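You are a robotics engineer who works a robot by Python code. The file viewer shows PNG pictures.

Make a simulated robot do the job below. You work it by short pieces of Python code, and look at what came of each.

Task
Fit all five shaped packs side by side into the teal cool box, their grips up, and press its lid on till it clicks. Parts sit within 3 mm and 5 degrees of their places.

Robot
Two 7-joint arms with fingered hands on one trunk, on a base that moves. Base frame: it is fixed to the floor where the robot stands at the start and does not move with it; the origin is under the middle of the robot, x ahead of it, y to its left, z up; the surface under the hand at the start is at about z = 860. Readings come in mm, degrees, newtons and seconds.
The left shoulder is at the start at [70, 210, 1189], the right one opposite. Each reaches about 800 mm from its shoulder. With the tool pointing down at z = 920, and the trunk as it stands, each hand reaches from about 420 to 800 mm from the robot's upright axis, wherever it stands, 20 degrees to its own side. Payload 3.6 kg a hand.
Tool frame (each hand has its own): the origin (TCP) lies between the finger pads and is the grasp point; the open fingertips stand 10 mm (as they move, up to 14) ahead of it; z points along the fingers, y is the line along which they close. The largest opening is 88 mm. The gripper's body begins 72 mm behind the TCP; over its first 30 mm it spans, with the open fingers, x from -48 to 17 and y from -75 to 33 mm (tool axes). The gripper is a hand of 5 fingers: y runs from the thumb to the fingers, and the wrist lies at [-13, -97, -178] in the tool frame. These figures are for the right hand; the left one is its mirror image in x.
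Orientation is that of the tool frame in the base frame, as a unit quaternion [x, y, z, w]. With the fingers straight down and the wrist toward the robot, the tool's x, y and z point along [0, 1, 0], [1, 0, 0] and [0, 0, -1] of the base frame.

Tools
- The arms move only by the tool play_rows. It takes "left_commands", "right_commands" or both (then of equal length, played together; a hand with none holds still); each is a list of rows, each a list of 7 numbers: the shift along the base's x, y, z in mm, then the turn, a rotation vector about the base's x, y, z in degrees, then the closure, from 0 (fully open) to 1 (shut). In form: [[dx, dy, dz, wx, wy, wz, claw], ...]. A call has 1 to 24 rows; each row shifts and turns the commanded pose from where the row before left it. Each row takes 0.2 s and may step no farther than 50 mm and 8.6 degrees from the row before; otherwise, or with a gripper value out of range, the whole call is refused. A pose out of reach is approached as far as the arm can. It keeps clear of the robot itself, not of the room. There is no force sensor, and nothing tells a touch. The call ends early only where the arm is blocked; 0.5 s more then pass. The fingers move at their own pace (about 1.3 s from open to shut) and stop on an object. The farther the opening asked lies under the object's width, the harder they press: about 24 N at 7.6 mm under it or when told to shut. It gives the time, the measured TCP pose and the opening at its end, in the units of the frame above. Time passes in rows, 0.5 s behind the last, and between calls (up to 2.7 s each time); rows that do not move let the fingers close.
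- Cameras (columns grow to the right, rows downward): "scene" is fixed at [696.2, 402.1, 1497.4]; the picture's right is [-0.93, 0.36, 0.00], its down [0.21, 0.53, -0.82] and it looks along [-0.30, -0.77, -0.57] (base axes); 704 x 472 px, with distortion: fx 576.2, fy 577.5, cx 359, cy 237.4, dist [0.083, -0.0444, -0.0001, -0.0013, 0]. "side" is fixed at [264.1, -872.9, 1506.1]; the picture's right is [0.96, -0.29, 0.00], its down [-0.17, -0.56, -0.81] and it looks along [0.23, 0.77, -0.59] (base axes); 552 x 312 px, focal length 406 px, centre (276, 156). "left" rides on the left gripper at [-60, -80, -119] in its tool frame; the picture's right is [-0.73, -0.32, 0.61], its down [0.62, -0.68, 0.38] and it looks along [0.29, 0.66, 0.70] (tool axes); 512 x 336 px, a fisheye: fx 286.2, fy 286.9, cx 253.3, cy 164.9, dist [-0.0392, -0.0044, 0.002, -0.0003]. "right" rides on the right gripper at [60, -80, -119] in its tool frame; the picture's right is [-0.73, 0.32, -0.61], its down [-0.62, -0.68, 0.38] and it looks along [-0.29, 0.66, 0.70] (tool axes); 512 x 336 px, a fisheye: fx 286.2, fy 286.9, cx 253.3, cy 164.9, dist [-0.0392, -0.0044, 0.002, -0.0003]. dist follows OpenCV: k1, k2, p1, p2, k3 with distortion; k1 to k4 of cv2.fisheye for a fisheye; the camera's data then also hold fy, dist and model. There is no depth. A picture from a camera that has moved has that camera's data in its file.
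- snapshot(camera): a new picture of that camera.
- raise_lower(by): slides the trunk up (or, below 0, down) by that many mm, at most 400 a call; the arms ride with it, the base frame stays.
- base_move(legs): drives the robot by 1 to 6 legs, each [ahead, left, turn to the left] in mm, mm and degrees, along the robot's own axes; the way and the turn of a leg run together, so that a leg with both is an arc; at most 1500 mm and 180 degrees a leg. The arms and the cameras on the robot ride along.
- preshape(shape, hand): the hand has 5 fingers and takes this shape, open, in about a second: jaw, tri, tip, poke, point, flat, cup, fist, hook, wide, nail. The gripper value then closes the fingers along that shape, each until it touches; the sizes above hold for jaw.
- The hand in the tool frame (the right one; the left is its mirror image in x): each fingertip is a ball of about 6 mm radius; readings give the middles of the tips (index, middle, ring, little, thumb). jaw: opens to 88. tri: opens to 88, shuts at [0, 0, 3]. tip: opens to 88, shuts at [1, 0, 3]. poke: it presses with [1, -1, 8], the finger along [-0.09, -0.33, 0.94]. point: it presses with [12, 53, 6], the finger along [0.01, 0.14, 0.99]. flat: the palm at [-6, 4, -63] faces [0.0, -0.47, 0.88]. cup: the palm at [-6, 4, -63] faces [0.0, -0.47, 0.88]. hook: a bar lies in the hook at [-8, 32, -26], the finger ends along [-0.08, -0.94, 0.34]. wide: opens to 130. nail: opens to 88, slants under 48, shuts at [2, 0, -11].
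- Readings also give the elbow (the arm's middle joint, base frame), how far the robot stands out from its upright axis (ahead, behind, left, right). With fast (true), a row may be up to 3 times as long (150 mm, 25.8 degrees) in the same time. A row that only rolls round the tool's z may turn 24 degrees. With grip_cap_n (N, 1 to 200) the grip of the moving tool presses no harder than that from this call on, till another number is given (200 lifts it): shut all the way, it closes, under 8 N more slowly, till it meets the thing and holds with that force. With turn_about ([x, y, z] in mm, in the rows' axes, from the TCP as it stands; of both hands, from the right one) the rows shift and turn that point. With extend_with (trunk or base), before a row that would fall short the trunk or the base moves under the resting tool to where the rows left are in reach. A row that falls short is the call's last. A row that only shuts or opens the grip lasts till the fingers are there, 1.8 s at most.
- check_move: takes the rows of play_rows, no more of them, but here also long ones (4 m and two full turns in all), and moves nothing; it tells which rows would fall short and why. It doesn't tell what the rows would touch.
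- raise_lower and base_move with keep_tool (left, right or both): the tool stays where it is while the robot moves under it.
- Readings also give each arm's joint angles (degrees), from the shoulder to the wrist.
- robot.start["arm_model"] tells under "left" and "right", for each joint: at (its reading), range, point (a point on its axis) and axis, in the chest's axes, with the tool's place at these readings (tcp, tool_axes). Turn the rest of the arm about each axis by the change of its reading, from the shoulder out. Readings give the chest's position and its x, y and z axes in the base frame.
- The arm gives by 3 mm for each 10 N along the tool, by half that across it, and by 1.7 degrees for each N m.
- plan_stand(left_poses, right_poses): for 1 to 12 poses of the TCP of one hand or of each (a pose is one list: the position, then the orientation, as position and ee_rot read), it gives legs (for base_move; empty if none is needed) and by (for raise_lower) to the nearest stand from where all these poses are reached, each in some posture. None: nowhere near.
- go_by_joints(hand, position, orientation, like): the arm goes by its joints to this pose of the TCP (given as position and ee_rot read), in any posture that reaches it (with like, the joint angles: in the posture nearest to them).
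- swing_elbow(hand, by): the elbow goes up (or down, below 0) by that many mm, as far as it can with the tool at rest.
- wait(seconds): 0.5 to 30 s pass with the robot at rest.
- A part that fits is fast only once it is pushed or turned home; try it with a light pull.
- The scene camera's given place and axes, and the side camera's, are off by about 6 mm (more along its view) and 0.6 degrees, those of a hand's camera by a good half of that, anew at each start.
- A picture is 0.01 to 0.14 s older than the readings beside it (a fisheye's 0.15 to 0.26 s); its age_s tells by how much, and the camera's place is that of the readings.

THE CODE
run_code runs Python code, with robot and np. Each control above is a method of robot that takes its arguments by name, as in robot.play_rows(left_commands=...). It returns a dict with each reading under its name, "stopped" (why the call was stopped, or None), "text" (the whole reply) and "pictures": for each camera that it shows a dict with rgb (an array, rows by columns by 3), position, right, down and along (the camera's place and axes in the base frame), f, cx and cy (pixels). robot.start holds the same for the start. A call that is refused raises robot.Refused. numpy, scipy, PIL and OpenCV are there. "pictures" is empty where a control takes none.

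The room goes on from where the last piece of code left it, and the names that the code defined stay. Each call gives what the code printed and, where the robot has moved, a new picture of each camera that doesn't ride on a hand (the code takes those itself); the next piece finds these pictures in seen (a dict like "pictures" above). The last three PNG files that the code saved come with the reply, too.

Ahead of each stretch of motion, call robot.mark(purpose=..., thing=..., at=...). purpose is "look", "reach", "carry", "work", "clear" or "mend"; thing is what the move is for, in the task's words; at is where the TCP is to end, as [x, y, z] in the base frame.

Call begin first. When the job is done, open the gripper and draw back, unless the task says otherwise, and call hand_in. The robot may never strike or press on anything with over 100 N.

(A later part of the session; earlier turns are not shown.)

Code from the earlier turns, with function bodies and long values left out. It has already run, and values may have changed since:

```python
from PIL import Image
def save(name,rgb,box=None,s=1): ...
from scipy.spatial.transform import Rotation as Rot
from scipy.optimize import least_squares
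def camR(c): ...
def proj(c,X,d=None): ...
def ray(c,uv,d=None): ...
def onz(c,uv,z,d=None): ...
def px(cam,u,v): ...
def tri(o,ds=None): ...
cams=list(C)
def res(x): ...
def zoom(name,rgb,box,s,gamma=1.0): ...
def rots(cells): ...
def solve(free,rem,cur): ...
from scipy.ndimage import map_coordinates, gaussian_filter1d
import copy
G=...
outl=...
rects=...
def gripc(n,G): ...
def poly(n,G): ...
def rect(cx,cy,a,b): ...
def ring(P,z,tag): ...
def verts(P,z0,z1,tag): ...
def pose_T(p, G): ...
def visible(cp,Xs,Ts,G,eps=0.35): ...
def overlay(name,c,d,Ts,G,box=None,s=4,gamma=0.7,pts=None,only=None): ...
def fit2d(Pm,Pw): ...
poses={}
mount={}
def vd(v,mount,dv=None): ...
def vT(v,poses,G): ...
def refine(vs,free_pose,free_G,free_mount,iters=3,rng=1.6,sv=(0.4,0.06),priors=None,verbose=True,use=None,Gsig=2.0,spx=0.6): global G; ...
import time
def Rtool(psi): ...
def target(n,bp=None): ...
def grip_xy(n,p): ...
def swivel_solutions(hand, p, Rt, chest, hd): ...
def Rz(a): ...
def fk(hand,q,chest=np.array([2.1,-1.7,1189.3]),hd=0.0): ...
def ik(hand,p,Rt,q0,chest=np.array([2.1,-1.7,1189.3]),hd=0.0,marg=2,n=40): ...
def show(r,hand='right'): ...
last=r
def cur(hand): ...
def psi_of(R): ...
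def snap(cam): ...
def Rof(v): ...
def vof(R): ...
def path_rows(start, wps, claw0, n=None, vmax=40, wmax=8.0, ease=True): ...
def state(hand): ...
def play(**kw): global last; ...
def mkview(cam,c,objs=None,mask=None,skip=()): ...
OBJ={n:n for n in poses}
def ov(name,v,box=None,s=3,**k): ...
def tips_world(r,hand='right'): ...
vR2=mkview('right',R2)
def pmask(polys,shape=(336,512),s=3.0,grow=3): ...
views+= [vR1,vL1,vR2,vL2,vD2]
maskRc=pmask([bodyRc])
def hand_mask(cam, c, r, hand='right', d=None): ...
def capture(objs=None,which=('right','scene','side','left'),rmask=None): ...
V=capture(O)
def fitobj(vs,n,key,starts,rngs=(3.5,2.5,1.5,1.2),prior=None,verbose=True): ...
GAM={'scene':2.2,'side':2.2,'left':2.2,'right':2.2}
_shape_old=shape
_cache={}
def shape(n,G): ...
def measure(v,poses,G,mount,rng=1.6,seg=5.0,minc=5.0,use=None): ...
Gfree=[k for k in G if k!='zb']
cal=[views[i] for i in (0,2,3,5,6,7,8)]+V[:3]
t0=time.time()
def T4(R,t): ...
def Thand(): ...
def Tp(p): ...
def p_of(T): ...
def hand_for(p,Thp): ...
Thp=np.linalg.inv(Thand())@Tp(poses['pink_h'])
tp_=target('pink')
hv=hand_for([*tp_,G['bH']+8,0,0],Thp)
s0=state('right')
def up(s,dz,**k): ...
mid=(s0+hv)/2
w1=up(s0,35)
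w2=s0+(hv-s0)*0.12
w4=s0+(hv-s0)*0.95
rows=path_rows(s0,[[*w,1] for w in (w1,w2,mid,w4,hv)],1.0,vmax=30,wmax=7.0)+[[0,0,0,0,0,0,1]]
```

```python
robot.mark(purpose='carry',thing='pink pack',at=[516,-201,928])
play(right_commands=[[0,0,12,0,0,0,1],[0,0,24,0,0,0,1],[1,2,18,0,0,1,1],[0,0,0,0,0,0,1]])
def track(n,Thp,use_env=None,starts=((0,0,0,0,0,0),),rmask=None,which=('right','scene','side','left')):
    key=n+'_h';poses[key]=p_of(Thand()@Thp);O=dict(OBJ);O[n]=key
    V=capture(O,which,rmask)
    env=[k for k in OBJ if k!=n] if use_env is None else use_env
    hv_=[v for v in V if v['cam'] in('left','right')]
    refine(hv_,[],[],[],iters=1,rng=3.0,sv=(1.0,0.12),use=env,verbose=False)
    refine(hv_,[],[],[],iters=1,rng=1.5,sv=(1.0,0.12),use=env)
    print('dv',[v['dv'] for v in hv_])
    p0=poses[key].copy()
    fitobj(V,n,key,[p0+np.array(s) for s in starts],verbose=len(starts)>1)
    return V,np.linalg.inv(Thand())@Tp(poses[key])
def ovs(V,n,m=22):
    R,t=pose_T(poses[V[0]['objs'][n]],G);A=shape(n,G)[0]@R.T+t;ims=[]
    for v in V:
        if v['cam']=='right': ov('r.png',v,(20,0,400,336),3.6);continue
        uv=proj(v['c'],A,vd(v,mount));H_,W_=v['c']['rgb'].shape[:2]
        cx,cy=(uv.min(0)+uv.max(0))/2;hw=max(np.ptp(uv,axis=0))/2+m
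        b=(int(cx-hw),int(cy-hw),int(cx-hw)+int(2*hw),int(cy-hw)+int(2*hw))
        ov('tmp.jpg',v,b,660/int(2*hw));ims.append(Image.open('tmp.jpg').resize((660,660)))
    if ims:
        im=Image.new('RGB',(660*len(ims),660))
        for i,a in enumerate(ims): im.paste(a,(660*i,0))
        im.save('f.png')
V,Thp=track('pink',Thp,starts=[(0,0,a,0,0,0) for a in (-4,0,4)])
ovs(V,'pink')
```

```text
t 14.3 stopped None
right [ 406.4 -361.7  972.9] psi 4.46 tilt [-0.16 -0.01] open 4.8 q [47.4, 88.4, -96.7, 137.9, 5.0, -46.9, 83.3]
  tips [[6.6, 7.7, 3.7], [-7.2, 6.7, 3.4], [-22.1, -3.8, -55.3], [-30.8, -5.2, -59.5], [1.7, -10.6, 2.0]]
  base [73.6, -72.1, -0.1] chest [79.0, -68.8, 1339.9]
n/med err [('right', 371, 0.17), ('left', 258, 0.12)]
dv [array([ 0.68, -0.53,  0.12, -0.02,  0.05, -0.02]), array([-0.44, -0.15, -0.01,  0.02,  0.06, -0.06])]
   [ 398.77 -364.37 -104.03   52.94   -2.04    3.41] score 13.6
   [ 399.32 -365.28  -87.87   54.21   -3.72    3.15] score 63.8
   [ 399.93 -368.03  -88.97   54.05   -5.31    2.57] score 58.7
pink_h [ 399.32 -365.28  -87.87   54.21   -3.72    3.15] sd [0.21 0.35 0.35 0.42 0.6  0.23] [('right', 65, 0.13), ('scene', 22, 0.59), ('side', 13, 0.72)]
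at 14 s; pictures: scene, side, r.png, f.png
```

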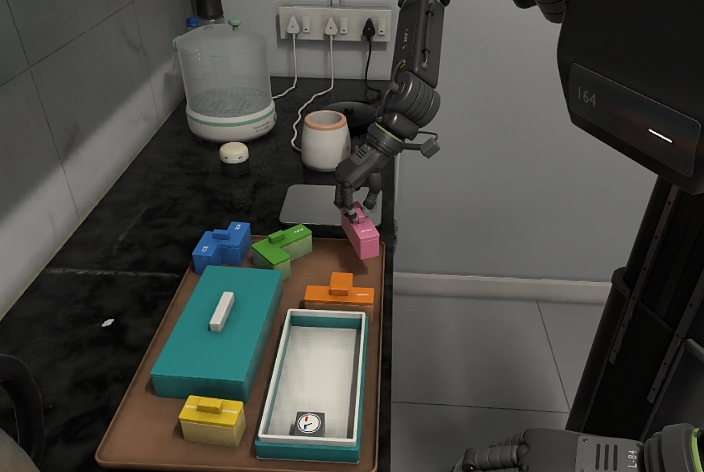

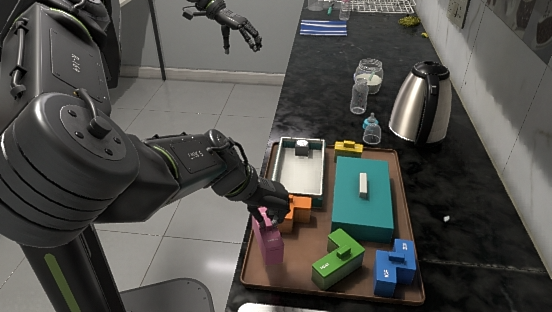

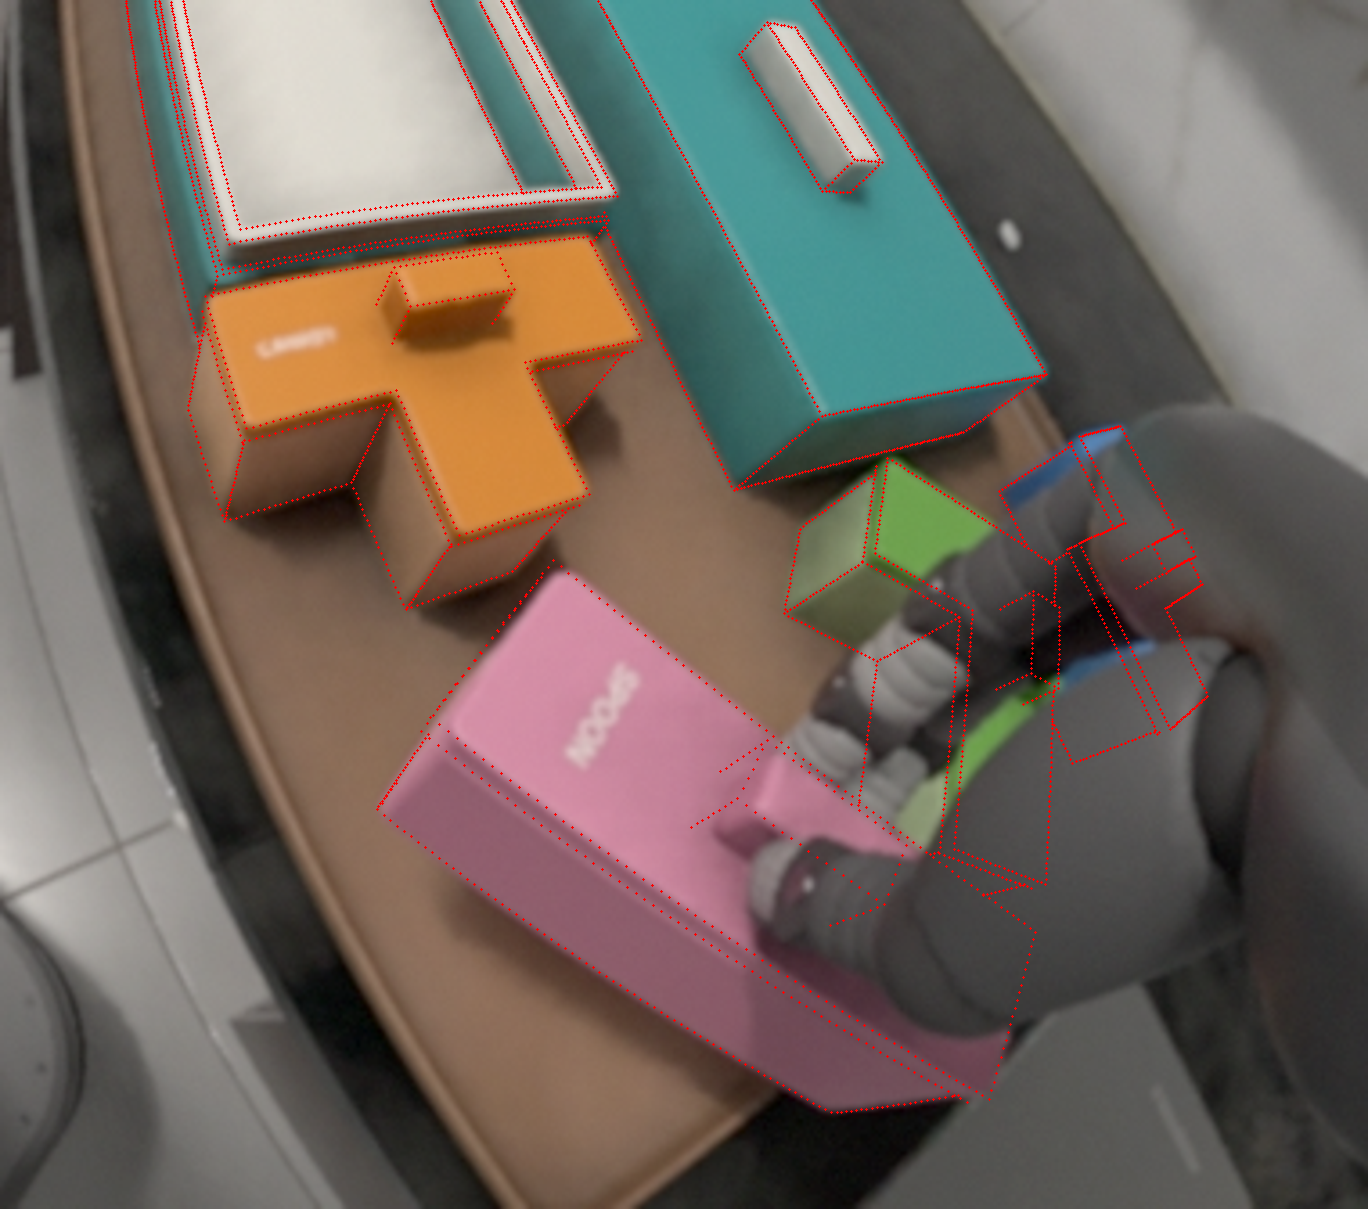

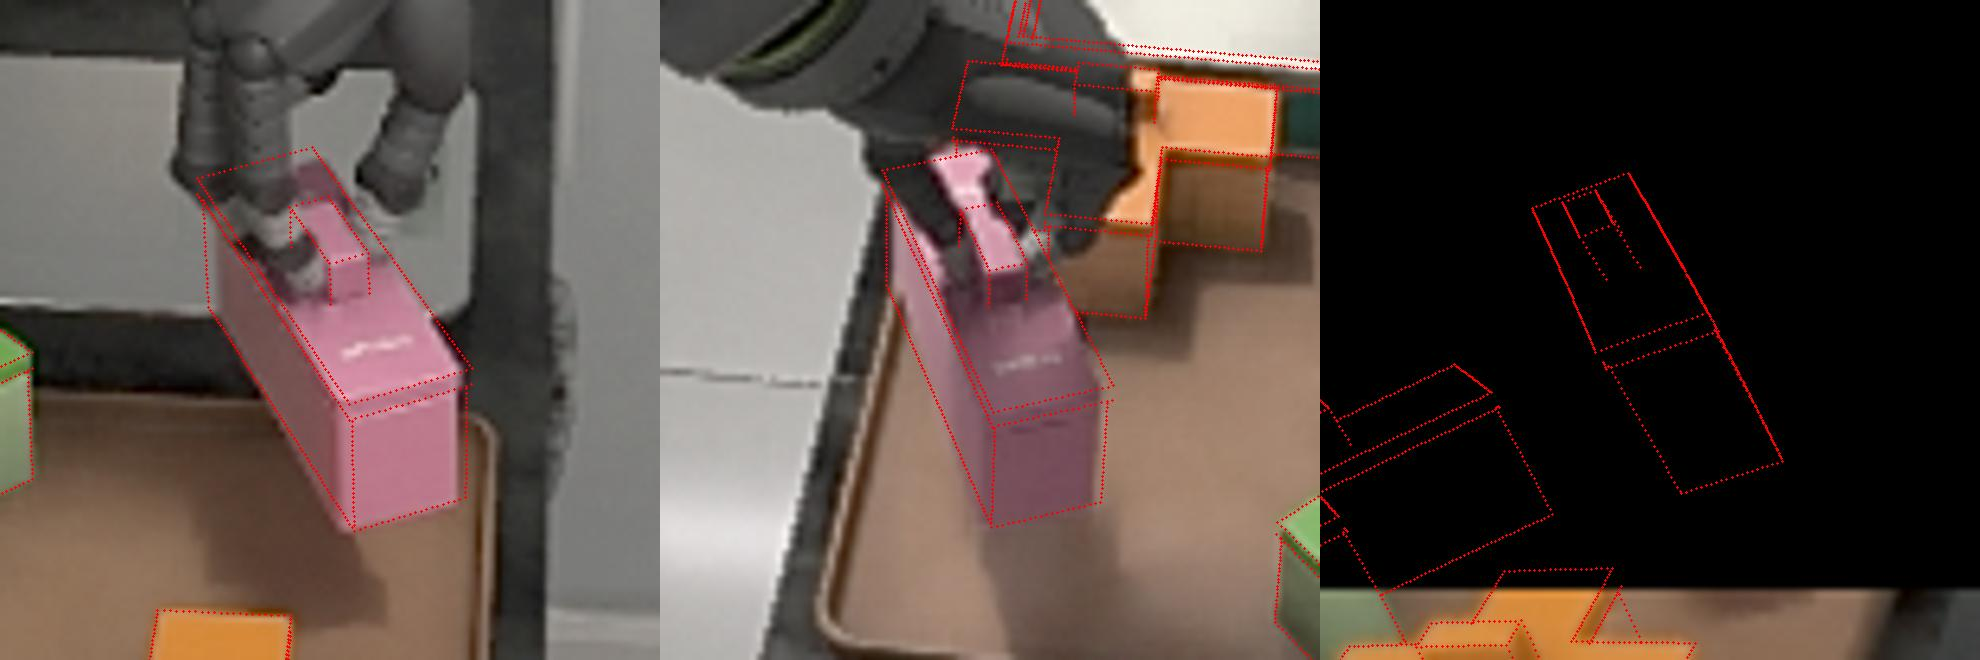

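```python
ov('a.png',vR2,(105,160,285,305),7,only=['pink'])
rng_=np.random.default_rng(0)
p0=np.array([401.5,-367.5,-88,53.5,-4,2])
fitobj(V[:3],'pink','pink_h',[p0+rng_.normal(size=6)*[1.2,1.2,1,1,1.5,1.5] for _ in range(10)],rngs=(5,3.5,2.5,1.5,1.2))
ovs(V[:3],'pink')
```

```text
[ 399.22 -365.27  -86.6    53.89   -1.44    3.62] score 79.0
   [ 398.97 -364.3   -87.34   54.62   -3.1     3.4 ] score 78.6
   [ 399.24 -365.29  -86.61   53.85   -1.44    3.62] score 79.2
   [ 399.24 -365.29  -86.61   53.85   -1.44    3.62] score 79.2
   [ 399.24 -365.29  -86.61   53.85   -1.44    3.62] score 79.2
   [ 399.24 -365.29  -86.61   53.85   -1.44    3.62] score 79.2
   [ 399.24 -365.29  -86.61   53.85   -1.44    3.62] score 79.2
   [ 399.24 -365.29  -86.61   53.85   -1.44    3.62] score 79.2
   [ 398.98 -364.37  -87.3    54.59   -3.02    3.41] score 78.0
   [ 398.98 -364.37  -87.3    54.59   -3.02    3.41] score 78.0
pink_h [ 399.24 -365.29  -86.61   53.85   -1.44    3.62] sd [0.17 0.32 0.17 0.37 0.31 0.16] [('right', 92, 0.06), ('scene', 13, 0.78), ('side', 14, 0.53)]
at 14 s; pictures: a.png, r.png, f.png
```

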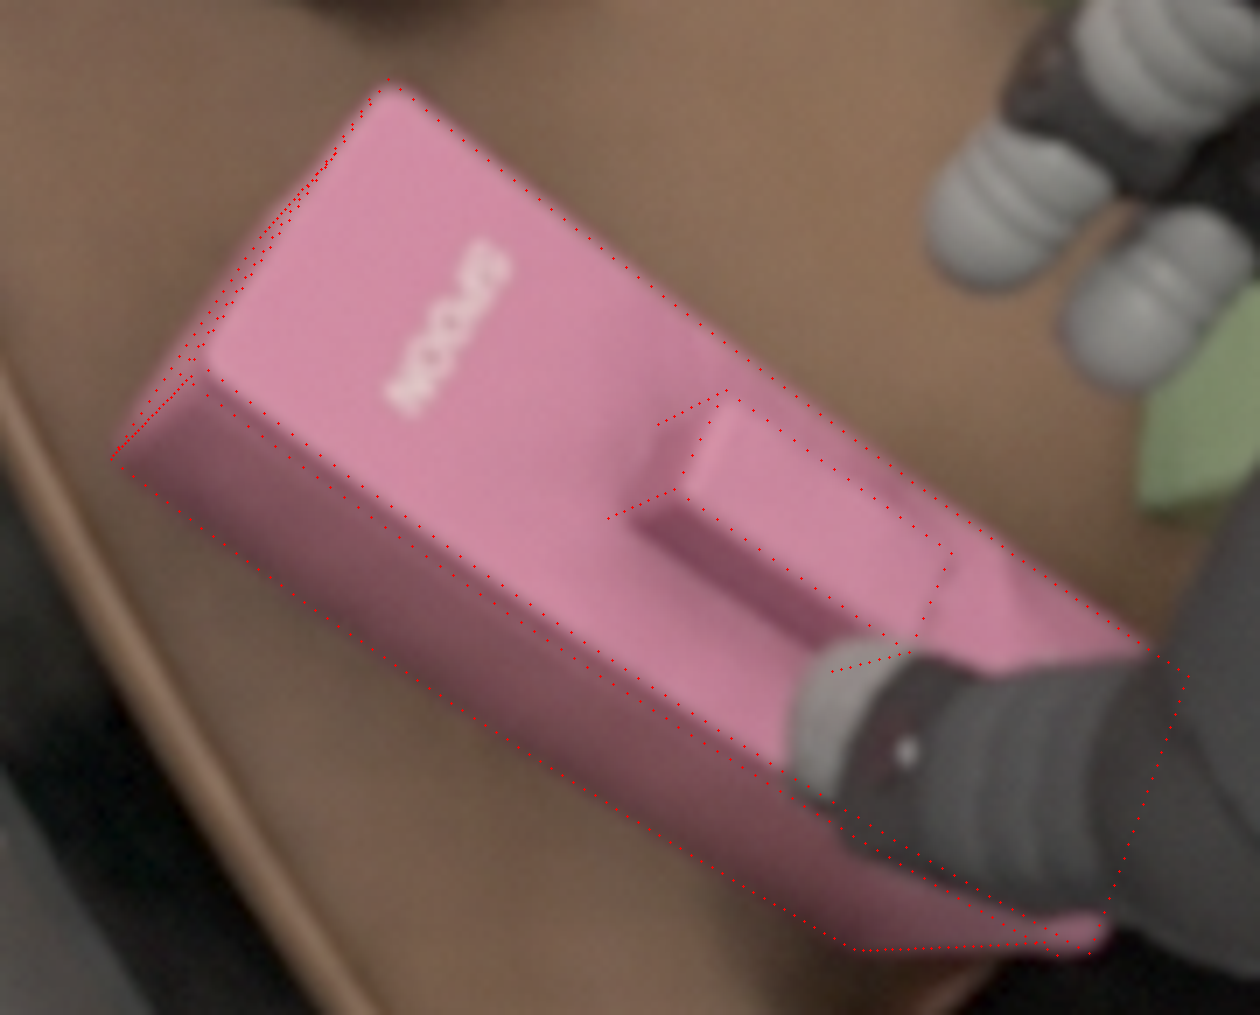

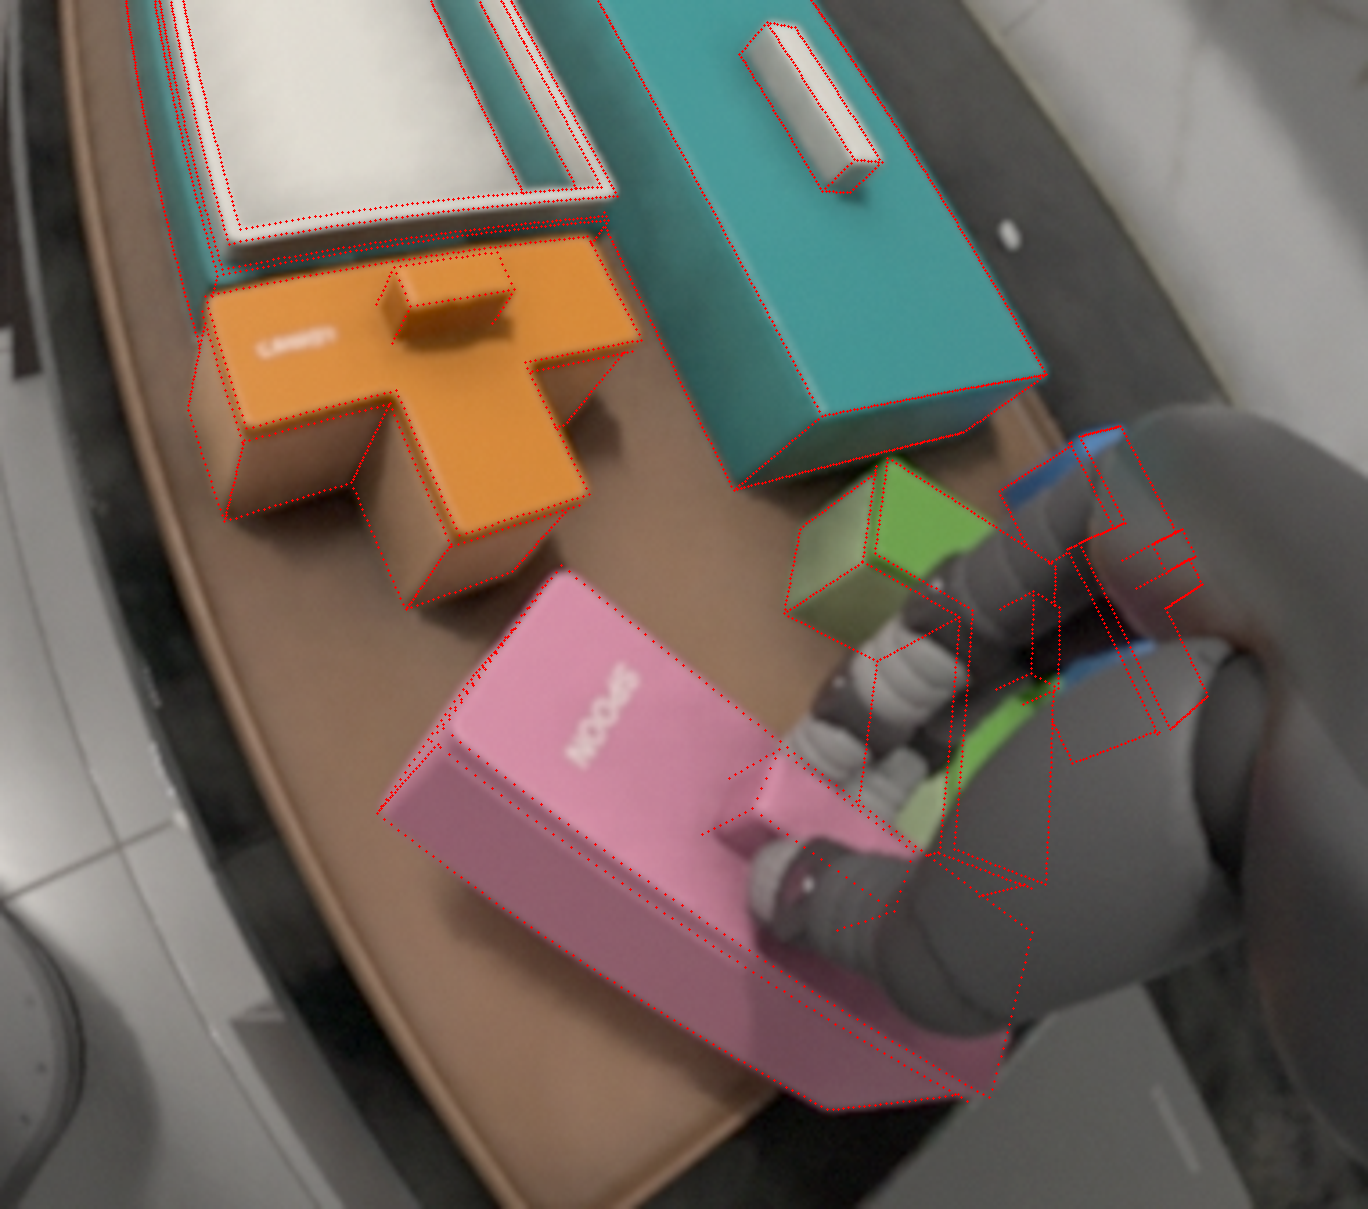

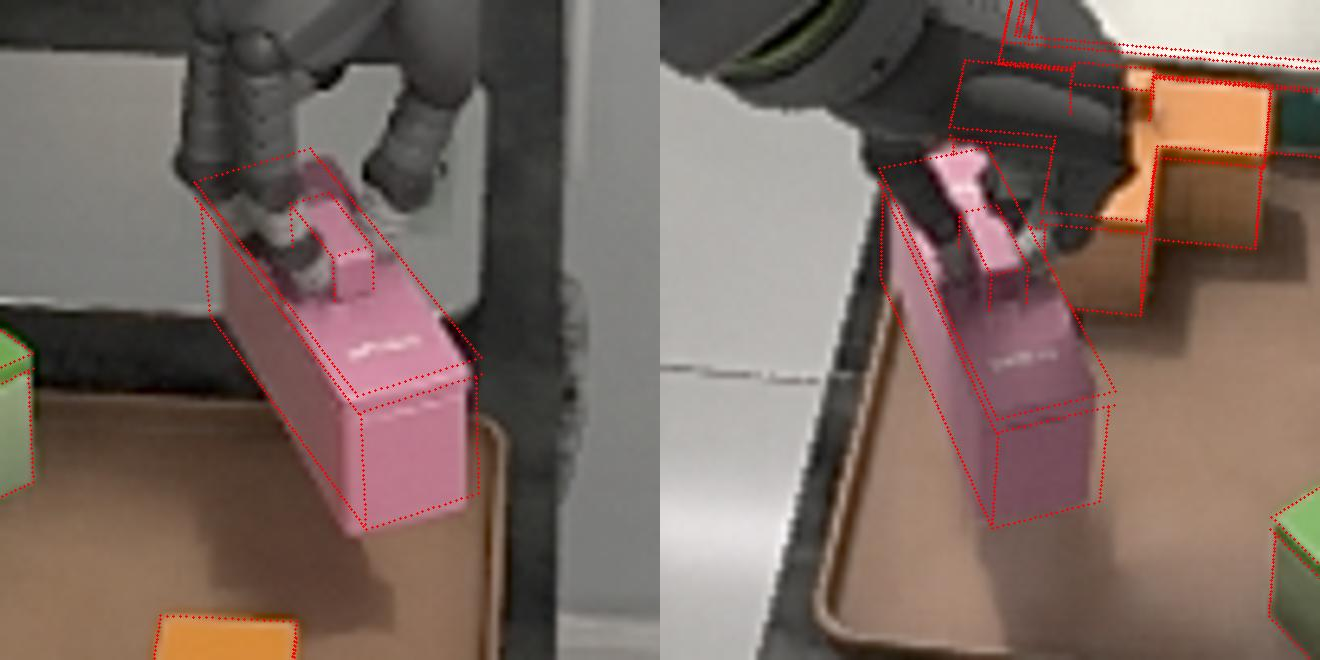

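```python
O=dict(OBJ);O['pink']='pink_h'
for i in range(3):
    for cam in ('right','scene'):
        rr=robot.snapshot(camera=cam);c=rr['pictures'][cam];print(cam,rr['taken'],c['age_s'],c['position'])
        v=mkview(cam,c,O,mask=maskRc if cam=='right' else V[1]['mask'])
        if cam=='right': v['dv']=V[0]['dv']
        fitobj([v],'pink','pink_h',[[399.2,-365.3,a,53.8,rx,3.6] for a,rx in ((-86.6,-1.4),(-90,-4))],verbose=False,prior=(np.array([399.2,-365.3,-88,53.8,-2,3.6]),np.array([3,3,5,2,5,5])))
print(rr['text'])
```

```text
right  0.226 [ 321.6 -308.9 1092.6]
pink_h [ 399.23 -365.32  -86.59   53.84   -1.42    3.63] sd [0.18 0.32 0.17 0.39 0.31 0.16] [('right', 92, 0.06)]
scene  0.04 [ 696.2  402.1 1497.4]
pink_h [ 399.77 -364.41  -91.14   52.71   -1.8     2.15] sd [0.84 2.13 0.72 1.48 1.27 1.44] [('scene', 22, 0.09)]
right  0.226 [ 321.6 -308.9 1092.6]
pink_h [ 399.25 -365.35  -86.58   53.82   -1.38    3.63] sd [0.18 0.32 0.17 0.39 0.31 0.16] [('right', 91, 0.06)]
scene  0.04 [ 696.2  402.1 1497.4]
pink_h [ 399.78 -364.4   -91.12   52.7    -1.78    2.16] sd [0.85 2.13 0.72 1.48 1.27 1.44] [('scene', 22, 0.1)]
right  0.226 [ 321.6 -308.9 1092.6]
pink_h [ 399.25 -365.35  -86.58   53.83   -1.4     3.62] sd [0.18 0.32 0.17 0.39 0.31 0.16] [('right', 91, 0.06)]
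scene  0.04 [ 696.2  402.1 1497.4]
pink_h [ 399.77 -364.41  -91.13   52.72   -1.79    2.16] sd [0.84 2.13 0.71 1.47 1.26 1.44] [('scene', 22, 0.09)]
taken
at 14 s; pictures: none, as the robot has not moved
```

```python
Thp=np.linalg.inv(Thand())@Tp(np.array([399.5,-365,-89.5,53.4,-1.6,3.0]))
hv=hand_for([*tp_,G['bH']+10,0,0],Thp);s0=state('right');print(s0,hv)
w2=s0+(hv-s0)*0.15;w2[2]=990;mid=(s0+hv)/2;mid[2]=998;w4=s0+(hv-s0)*0.93;w4[2]=992;w4[3:]=hv[3:]
rows=path_rows(s0,[[*w,1] for w in (w2,mid,w4,hv)],1.0,vmax=30,wmax=7.0)+[[0,0,0,0,0,0,1]]*2
robot.mark(purpose='carry',thing='pink pack',at=list(hv[:3]))
play(right_commands=rows)
def percam(V,n):
    key=n+'_h';p0=poses[key].copy()
    for v in V:
        try:
            print(v['cam'],round(v['c']['age_s'],2),end=' ');fitobj([v],n,key,[p0+[0,0,a,0,0,0] for a in(-4,0,4)],verbose=False,prior=(p0,np.array([2,2,6,1.5,3,3])))
        except Exception as e: print('none')
    poses[key]=p0
V,Thp=track('pink',Thp,starts=[(0,0,a,0,0,0) for a in (-8,-4,0,4)])
percam(V,'pink');ovs(V,'pink');print(tp_)
```

```text
[ 406.4  -361.7   972.9     4.46   -0.16   -0.01] [ 515.05 -200.51  969.91   69.67    3.33    0.05]
t 17.4 stopped None
right [ 516.7 -202.8  969.7] psi 69.46 tilt [3.28 0.1 ] open 5.3 q [70.1, 55.8, -102.2, 108.2, 86.8, -28.7, -24.1]
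  tips [[6.2, 8.3, 2.9], [-8.9, 7.2, 3.5], [-22.1, -3.8, -55.3], [-30.8, -5.2, -59.5], [1.4, -11.1, 2.4]]
  base [73.6, -72.1, -0.1] chest [80.0, -69.3, 1340.0]
n/med err [('right', 141, 0.5), ('left', 232, 0.12)]
dv [array([-1.24,  0.56,  0.46,  0.04,  0.04, -0.01]), array([-0.52, -0.17, -0.04,  0.  ,  0.04, -0.1 ])]
   [ 513.25 -204.14  -26.09   48.27    1.64    2.5 ] score 79.1
   [ 513.23 -204.16  -26.09   48.27    1.62    2.53] score 79.1
   [ 513.21 -204.16  -26.08   48.28    1.61    2.53] score 79.1
   [ 513.25 -204.13  -26.09   48.27    1.64    2.5 ] score 79.1
pink_h [ 513.25 -204.13  -26.09   48.27    1.64    2.5 ] sd [0.28 0.23 0.19 0.19 0.28 0.31] [('right', 78, 0.29), ('scene', 34, 0.28), ('side', 11, 0.35), ('left', 22, 0.32)]
right 0.21 pink_h [ 511.53 -204.83  -25.36   49.59    1.29    3.63] sd [0.39 0.18 0.22 0.41 0.21 0.3 ] [('right', 86, 0.14)]
scene 0.03 pink_h [ 512.41 -203.86  -24.71   48.19    0.07    1.38] sd [0.98 1.28 2.03 1.16 1.22 1.72] [('scene', 35, 0.15)]
side 0.04 pink_h [ 513.71 -201.9   -25.93   49.71   -0.35    2.21] sd [1.56 1.53 2.84 1.22 2.45 2.17] [('side', 11, 0.16)]
left 0.18 pink_h [ 513.45 -204.69  -24.69   48.61    1.34    1.35] sd [0.84 1.55 0.77 0.94 1.87 1.05] [('left', 23, 0.14)]
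[ 514.97 -204.92  -24.29]
at 17 s; pictures: scene, side, r.png, f.png
```

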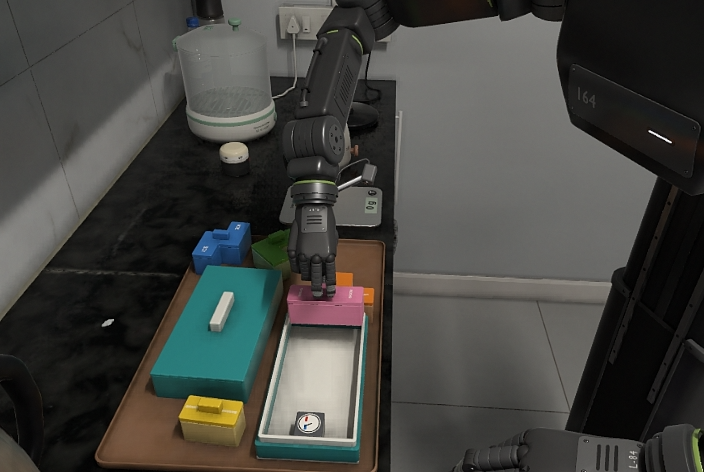

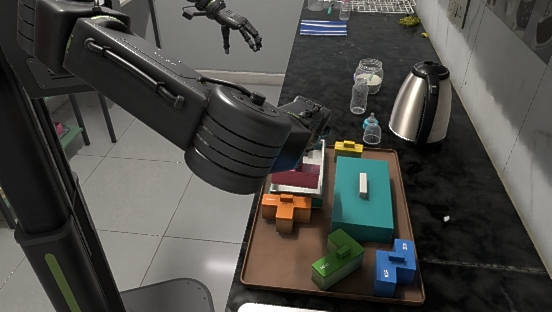

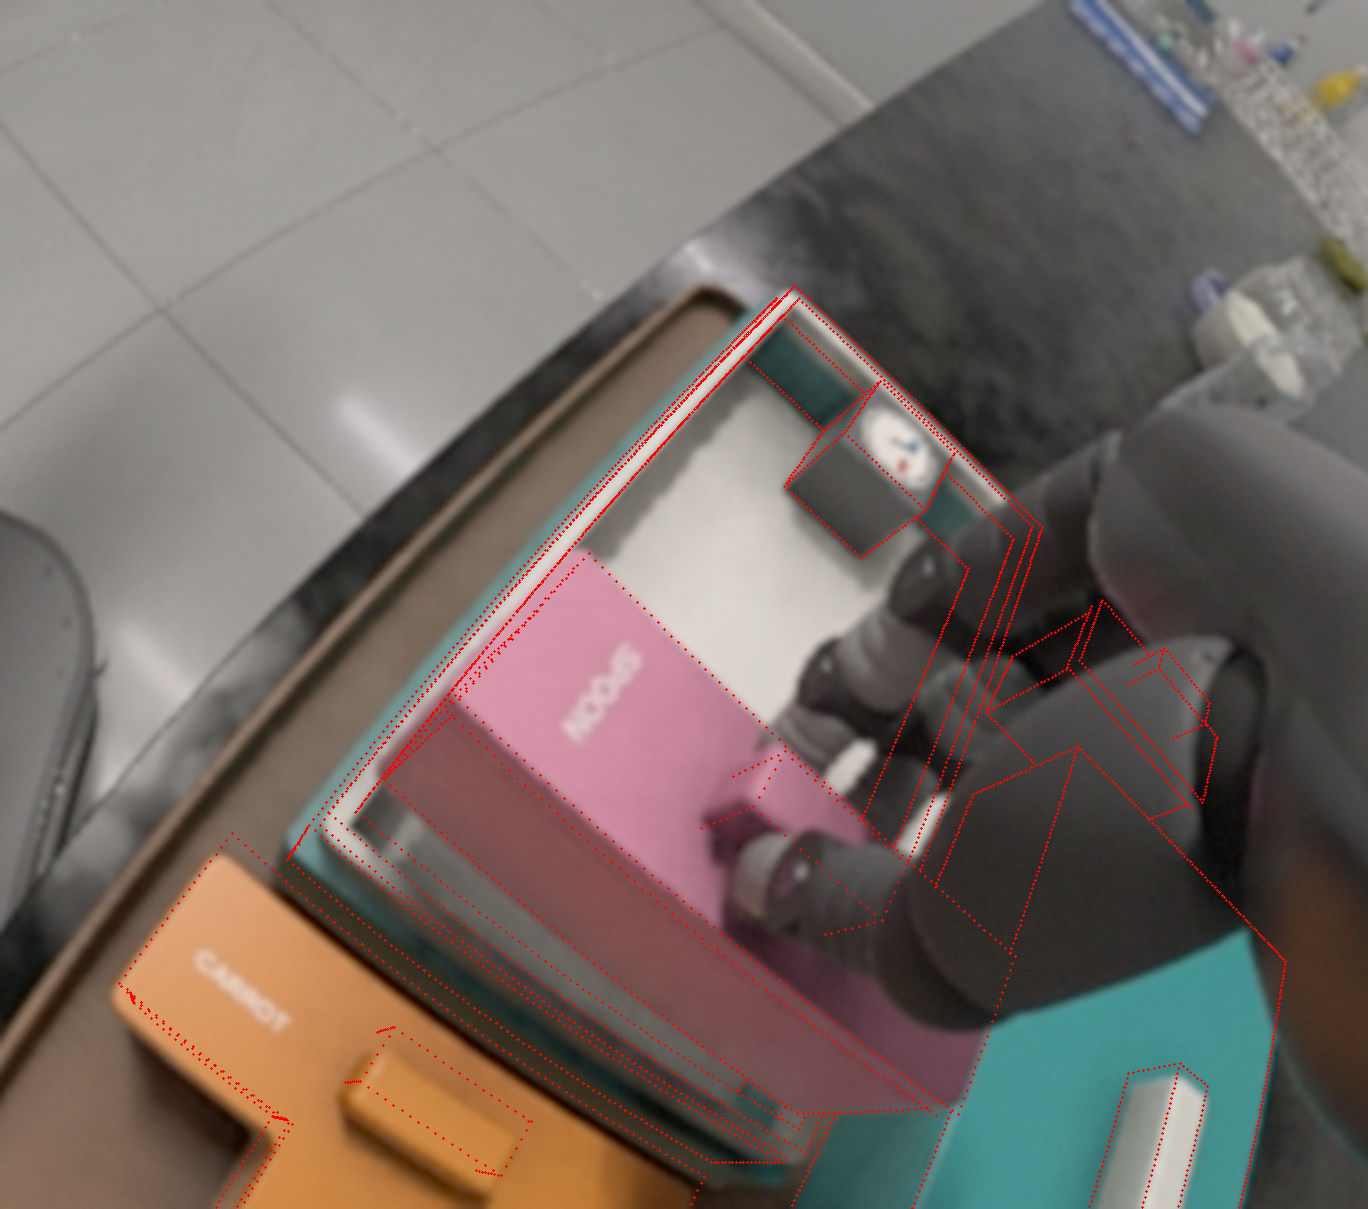

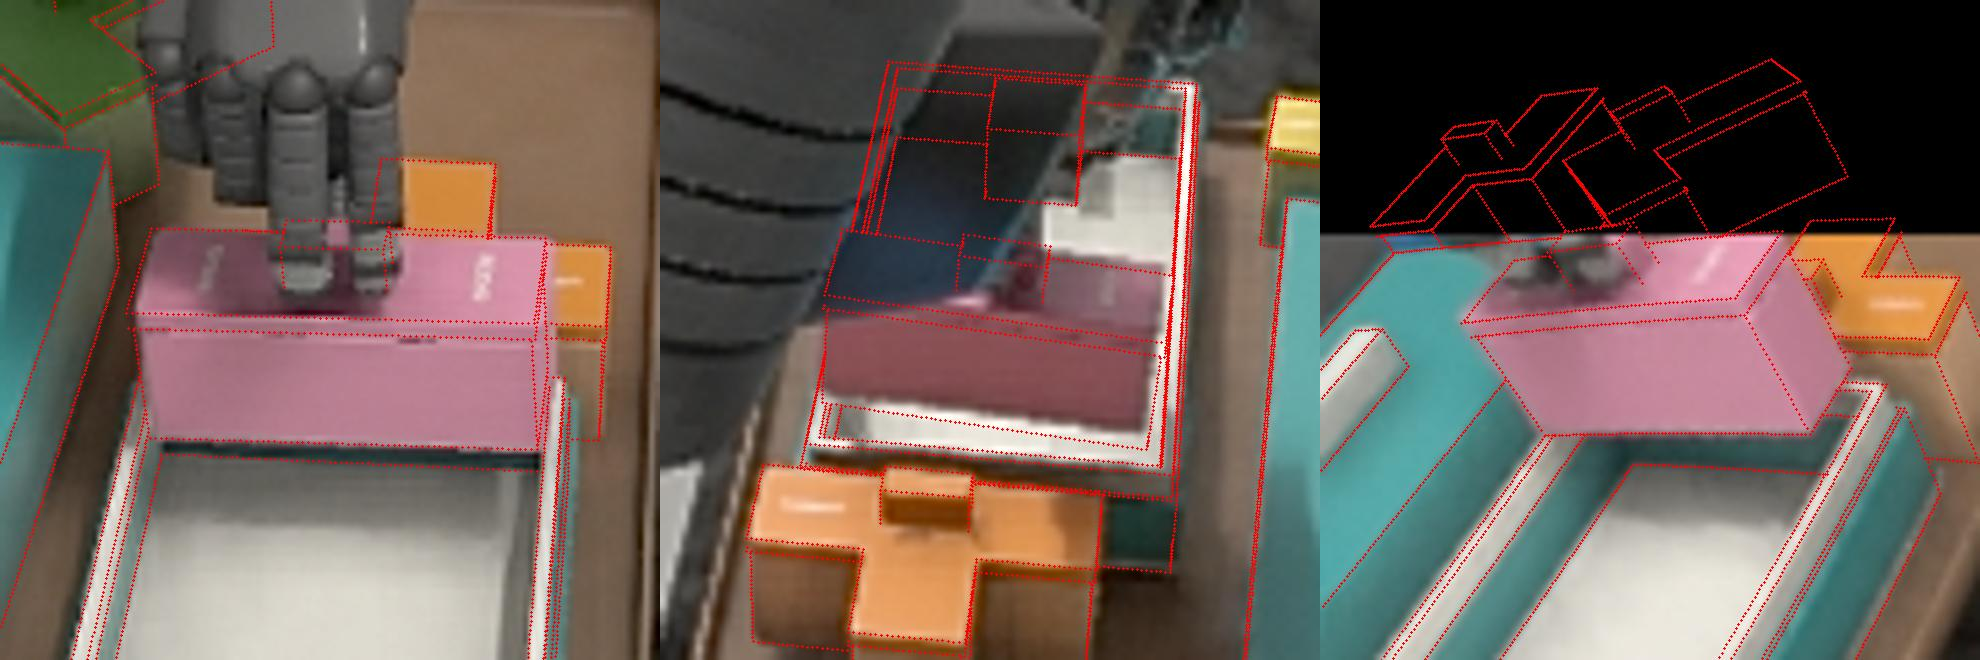

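```python
def fitcam(v,use,starts=None,rngs=(5,3.5,2.5,1.5),sv=(2.0,0.2),verbose=True):
    best=None
    if starts is None: starts=[np.zeros(6)]+[np.r_[a,0,0,0] for a in ((2.5,0,0),(-2.5,0,0),(0,2.5,0),(0,-2.5,0))]
    Ts=vT(v,poses,G)
    for d0 in starts:
        dv=np.array(d0,float)
        for rg in rngs:
            v['dv']=dv;M=measure(v,poses,G,mount,rng=rg,use=use)
            if len(M)<8: break
            Xw=np.array([Ts[o[0]][0]@(shape(o[0],G)[0][o[1]]*(1-o[2])+shape(o[0],G)[1][o[1]]*o[2])+Ts[o[0]][1] for o in M]);uv=np.array([o[3] for o in M]);nn=np.array([o[4] for o in M]);W=np.array([o[5] for o in M]);sc=max(0.4,rg/3)
            er=lambda dv:((proj(v['c'],Xw,vd(v,mount,dv))-uv)*nn).sum(1)
            def f(dv):
                e=er(dv);return np.r_[np.sign(e)*np.sqrt(np.log1p((e/sc)**2))*sc*W/0.6,dv[:3]/sv[0],dv[3:]/sv[1]]
            dv=least_squares(f,dv,max_nfev=12).x
        else:
            e=er(dv);score=(W*np.exp(-e**2/(2*0.4**2))).sum()
            if best is None or score>best[0]: best=(score,dv,len(e),np.median(np.abs(e)))
    v['dv']=best[1] if best else np.zeros(6)
    if verbose and best: print(v['cam'],'dv',best[1],'score %.0f n %d med %.2f'%(best[0],best[2],best[3]))
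G['wall']=7.6;G['ledge']=29.8
V4=V
fitcam(V4[0],['box','orange','lid'],sv=(4,0.25),starts=[np.r_[a,b,c,0,0,0] for a in(-3,0,3) for b in (-3,0,3) for c in (0,)])
ov('r.png',V4[0],(20,0,400,336),3.6)
```

```text
right dv [ 0.32  4.59  0.41 -0.05  0.02 -0.18] score 166 n 273 med 0.17
at 17 s; pictures: r.png
```

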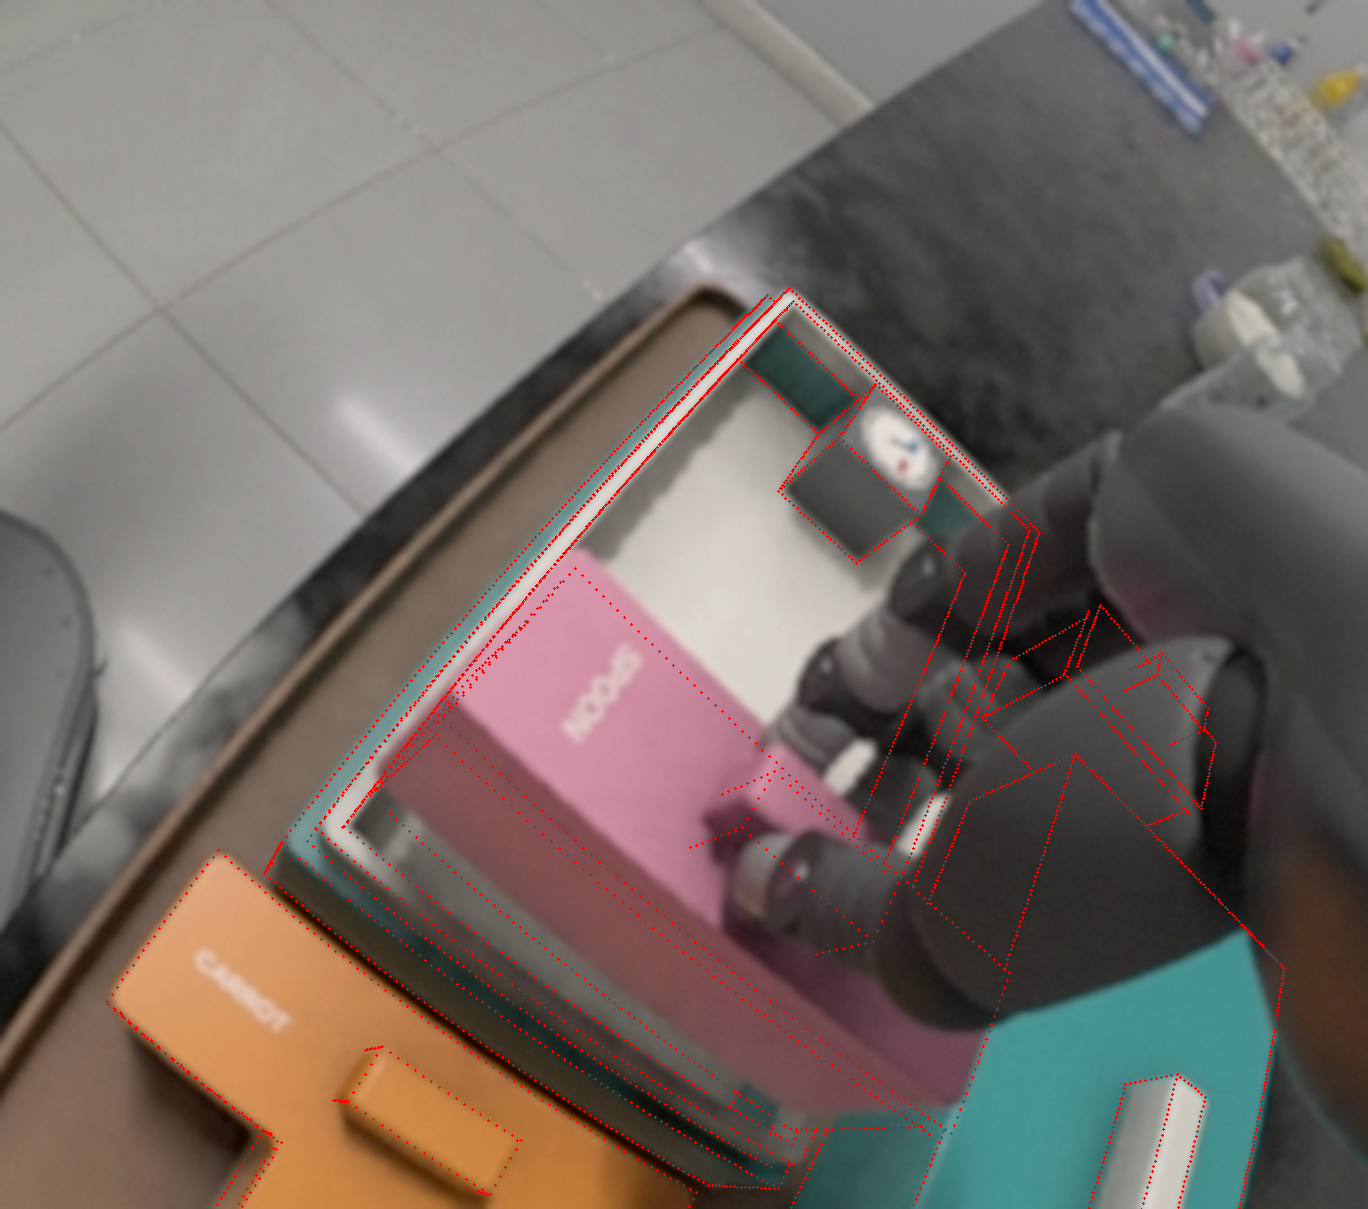

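```python
fitobj(V4,'pink','pink_h',[[512,y,-25.3,49,1,2.5] for y in(-200,-202,-204)])
cal=[views[i] for i in (0,2,3,5,6,7,8)]+V4
t0=time.time()
sd=refine(cal,list(poses),Gfree,cams,iters=2,rng=1.5,sv=(1.2,0.12))
print(time.time()-t0);print({k:round(float(v),2) for k,v in G.items()});print(poses);print(mount);print([v['dv'] for v in cal])
def inbox(p):
    T=np.linalg.inv(Tp(poses['box']))@Tp(p);T[2,3]+=G['z0'];return p_of(T)
print('pack in box frame',inbox(poses['pink_h']))
percam(V4,'pink');ovs(V4,'pink')
```

```text
[ 512.2  -201.3   -26.13   50.49    0.6     2.41] score 106.2
   [ 512.2  -201.3   -26.13   50.49    0.6     2.41] score 106.2
   [ 512.2  -201.3   -26.13   50.49    0.6     2.41] score 106.2
pink_h [ 512.2  -201.3   -26.13   50.49    0.6     2.41] sd [0.23 0.15 0.17 0.16 0.19 0.24] [('right', 89, 0.12), ('scene', 35, 0.17), ('side', 12, 0.18), ('left', 23, 0.18)]
n/med err [('scene', 628, 0.17), ('left', 583, 0.14), ('right', 368, 0.17), ('left', 504, 0.14), ('right', 410, 0.17), ('left', 304, 0.18), ('side', 208, 0.13), ('right', 361, 0.12), ('scene', 505, 0.18), ('side', 177, 0.12), ('left', 293, 0.19)]
71.38038039207458
{'pitch': 35.97, 'gap': 0.81, 'H': 43.64, 'gl': 26.83, 'gw': 10.75, 'gh': 13.33, 'bi_u': 54.78, 'bi_v': 108.51, 'rim': 3.68, 'wall': 7.59, 'bH': 38.58, 'ledge': 29.2, 'floor': 6.62, 'th': 38.54, 'thw': 16.97, 'lu': 62.32, 'lv': 115.96, 'lH': 44.52, 'hl': 33.88, 'hw': 7.37, 'hh': 17.38, 'g_green_x': 11.05, 'g_green_y': 0.62, 'g_orange_y': 0.31, 'z0': 865.49, 'gapb': 1.43, 'gapv': 1.84, 'cap': 5.41, 'zb': 0.0}
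{'lid': array([ 655.03, -263.15,  -26.76]), 'box': array([ 553.05, -125.05,  -24.19]), 'orange': array([ 477.94, -252.03,  -24.37]), 'pink': array([ 405.3 , -367.67,  -86.72]), 'green': array([ 523.64, -429.1 ,   19.41]), 'blue': array([ 621.99, -465.27,  -27.69]), 'yellow': array([ 697.52, -101.77,  -29.86]), 'pink_h': array([ 513.46, -203.26,  -26.08,   50.08,    0.8 ,    2.27])}
{'scene': array([-2.93, -2.78,  1.82, -0.39,  0.11, -0.49]), 'side': array([-0.62,  1.02, -5.02,  0.14,  0.24,  0.02]), 'left': array([ 1.99, -3.65, -0.54,  0.02,  0.2 , -0.04]), 'right': array([-0.57, -3.94,  4.48, -0.14,  0.06,  0.  ])}
[array([0., 0., 0., 0., 0., 0.]), array([ 0.74,  0.39,  0.22, -0.04,  0.03,  0.04]), array([-0.06, -0.49,  0.27,  0.03, -0.  , -0.01]), array([ 0.15, -0.59, -0.05, -0.06, -0.05,  0.02]), array([ 0.29,  0.32, -0.95, -0.04,  0.04,  0.03]), array([-0.34, -0.24, -0.12,  0.06, -0.02, -0.01]), array([0., 0., 0., 0., 0., 0.]), array([-0.13,  1.51,  0.18,  0.02, -0.02, -0.05]), array([0., 0., 0., 0., 0., 0.]), array([0., 0., 0., 0., 0., 0.]), array([-0.62, -0.16, -0.02,  0.03,  0.  , -0.04])]
pack in box frame [ -4.07 -87.57  -1.88  50.08  -0.2    2.4 ]
right 0.21 pink_h [ 513.44 -203.31  -26.07   50.19    0.81    2.25] sd [0.37 0.19 0.22 0.38 0.21 0.33] [('right', 94, 0.15)]
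scene 0.03 pink_h [ 513.43 -202.94  -25.91   50.07    0.76    2.32] sd [0.91 1.26 2.05 1.16 1.23 1.72] [('scene', 36, 0.14)]
side 0.04 pink_h [ 513.9  -203.51  -24.96   50.04    0.88    2.73] sd [1.47 1.5  2.89 1.21 2.57 2.29] [('side', 11, 0.06)]
left 0.18 pink_h [ 512.94 -203.55  -24.87   49.92    0.93    1.33] sd [0.85 1.55 0.82 0.95 1.7  1.11] [('left', 23, 0.2)]
at 17 s; pictures: r.png, f.png
```

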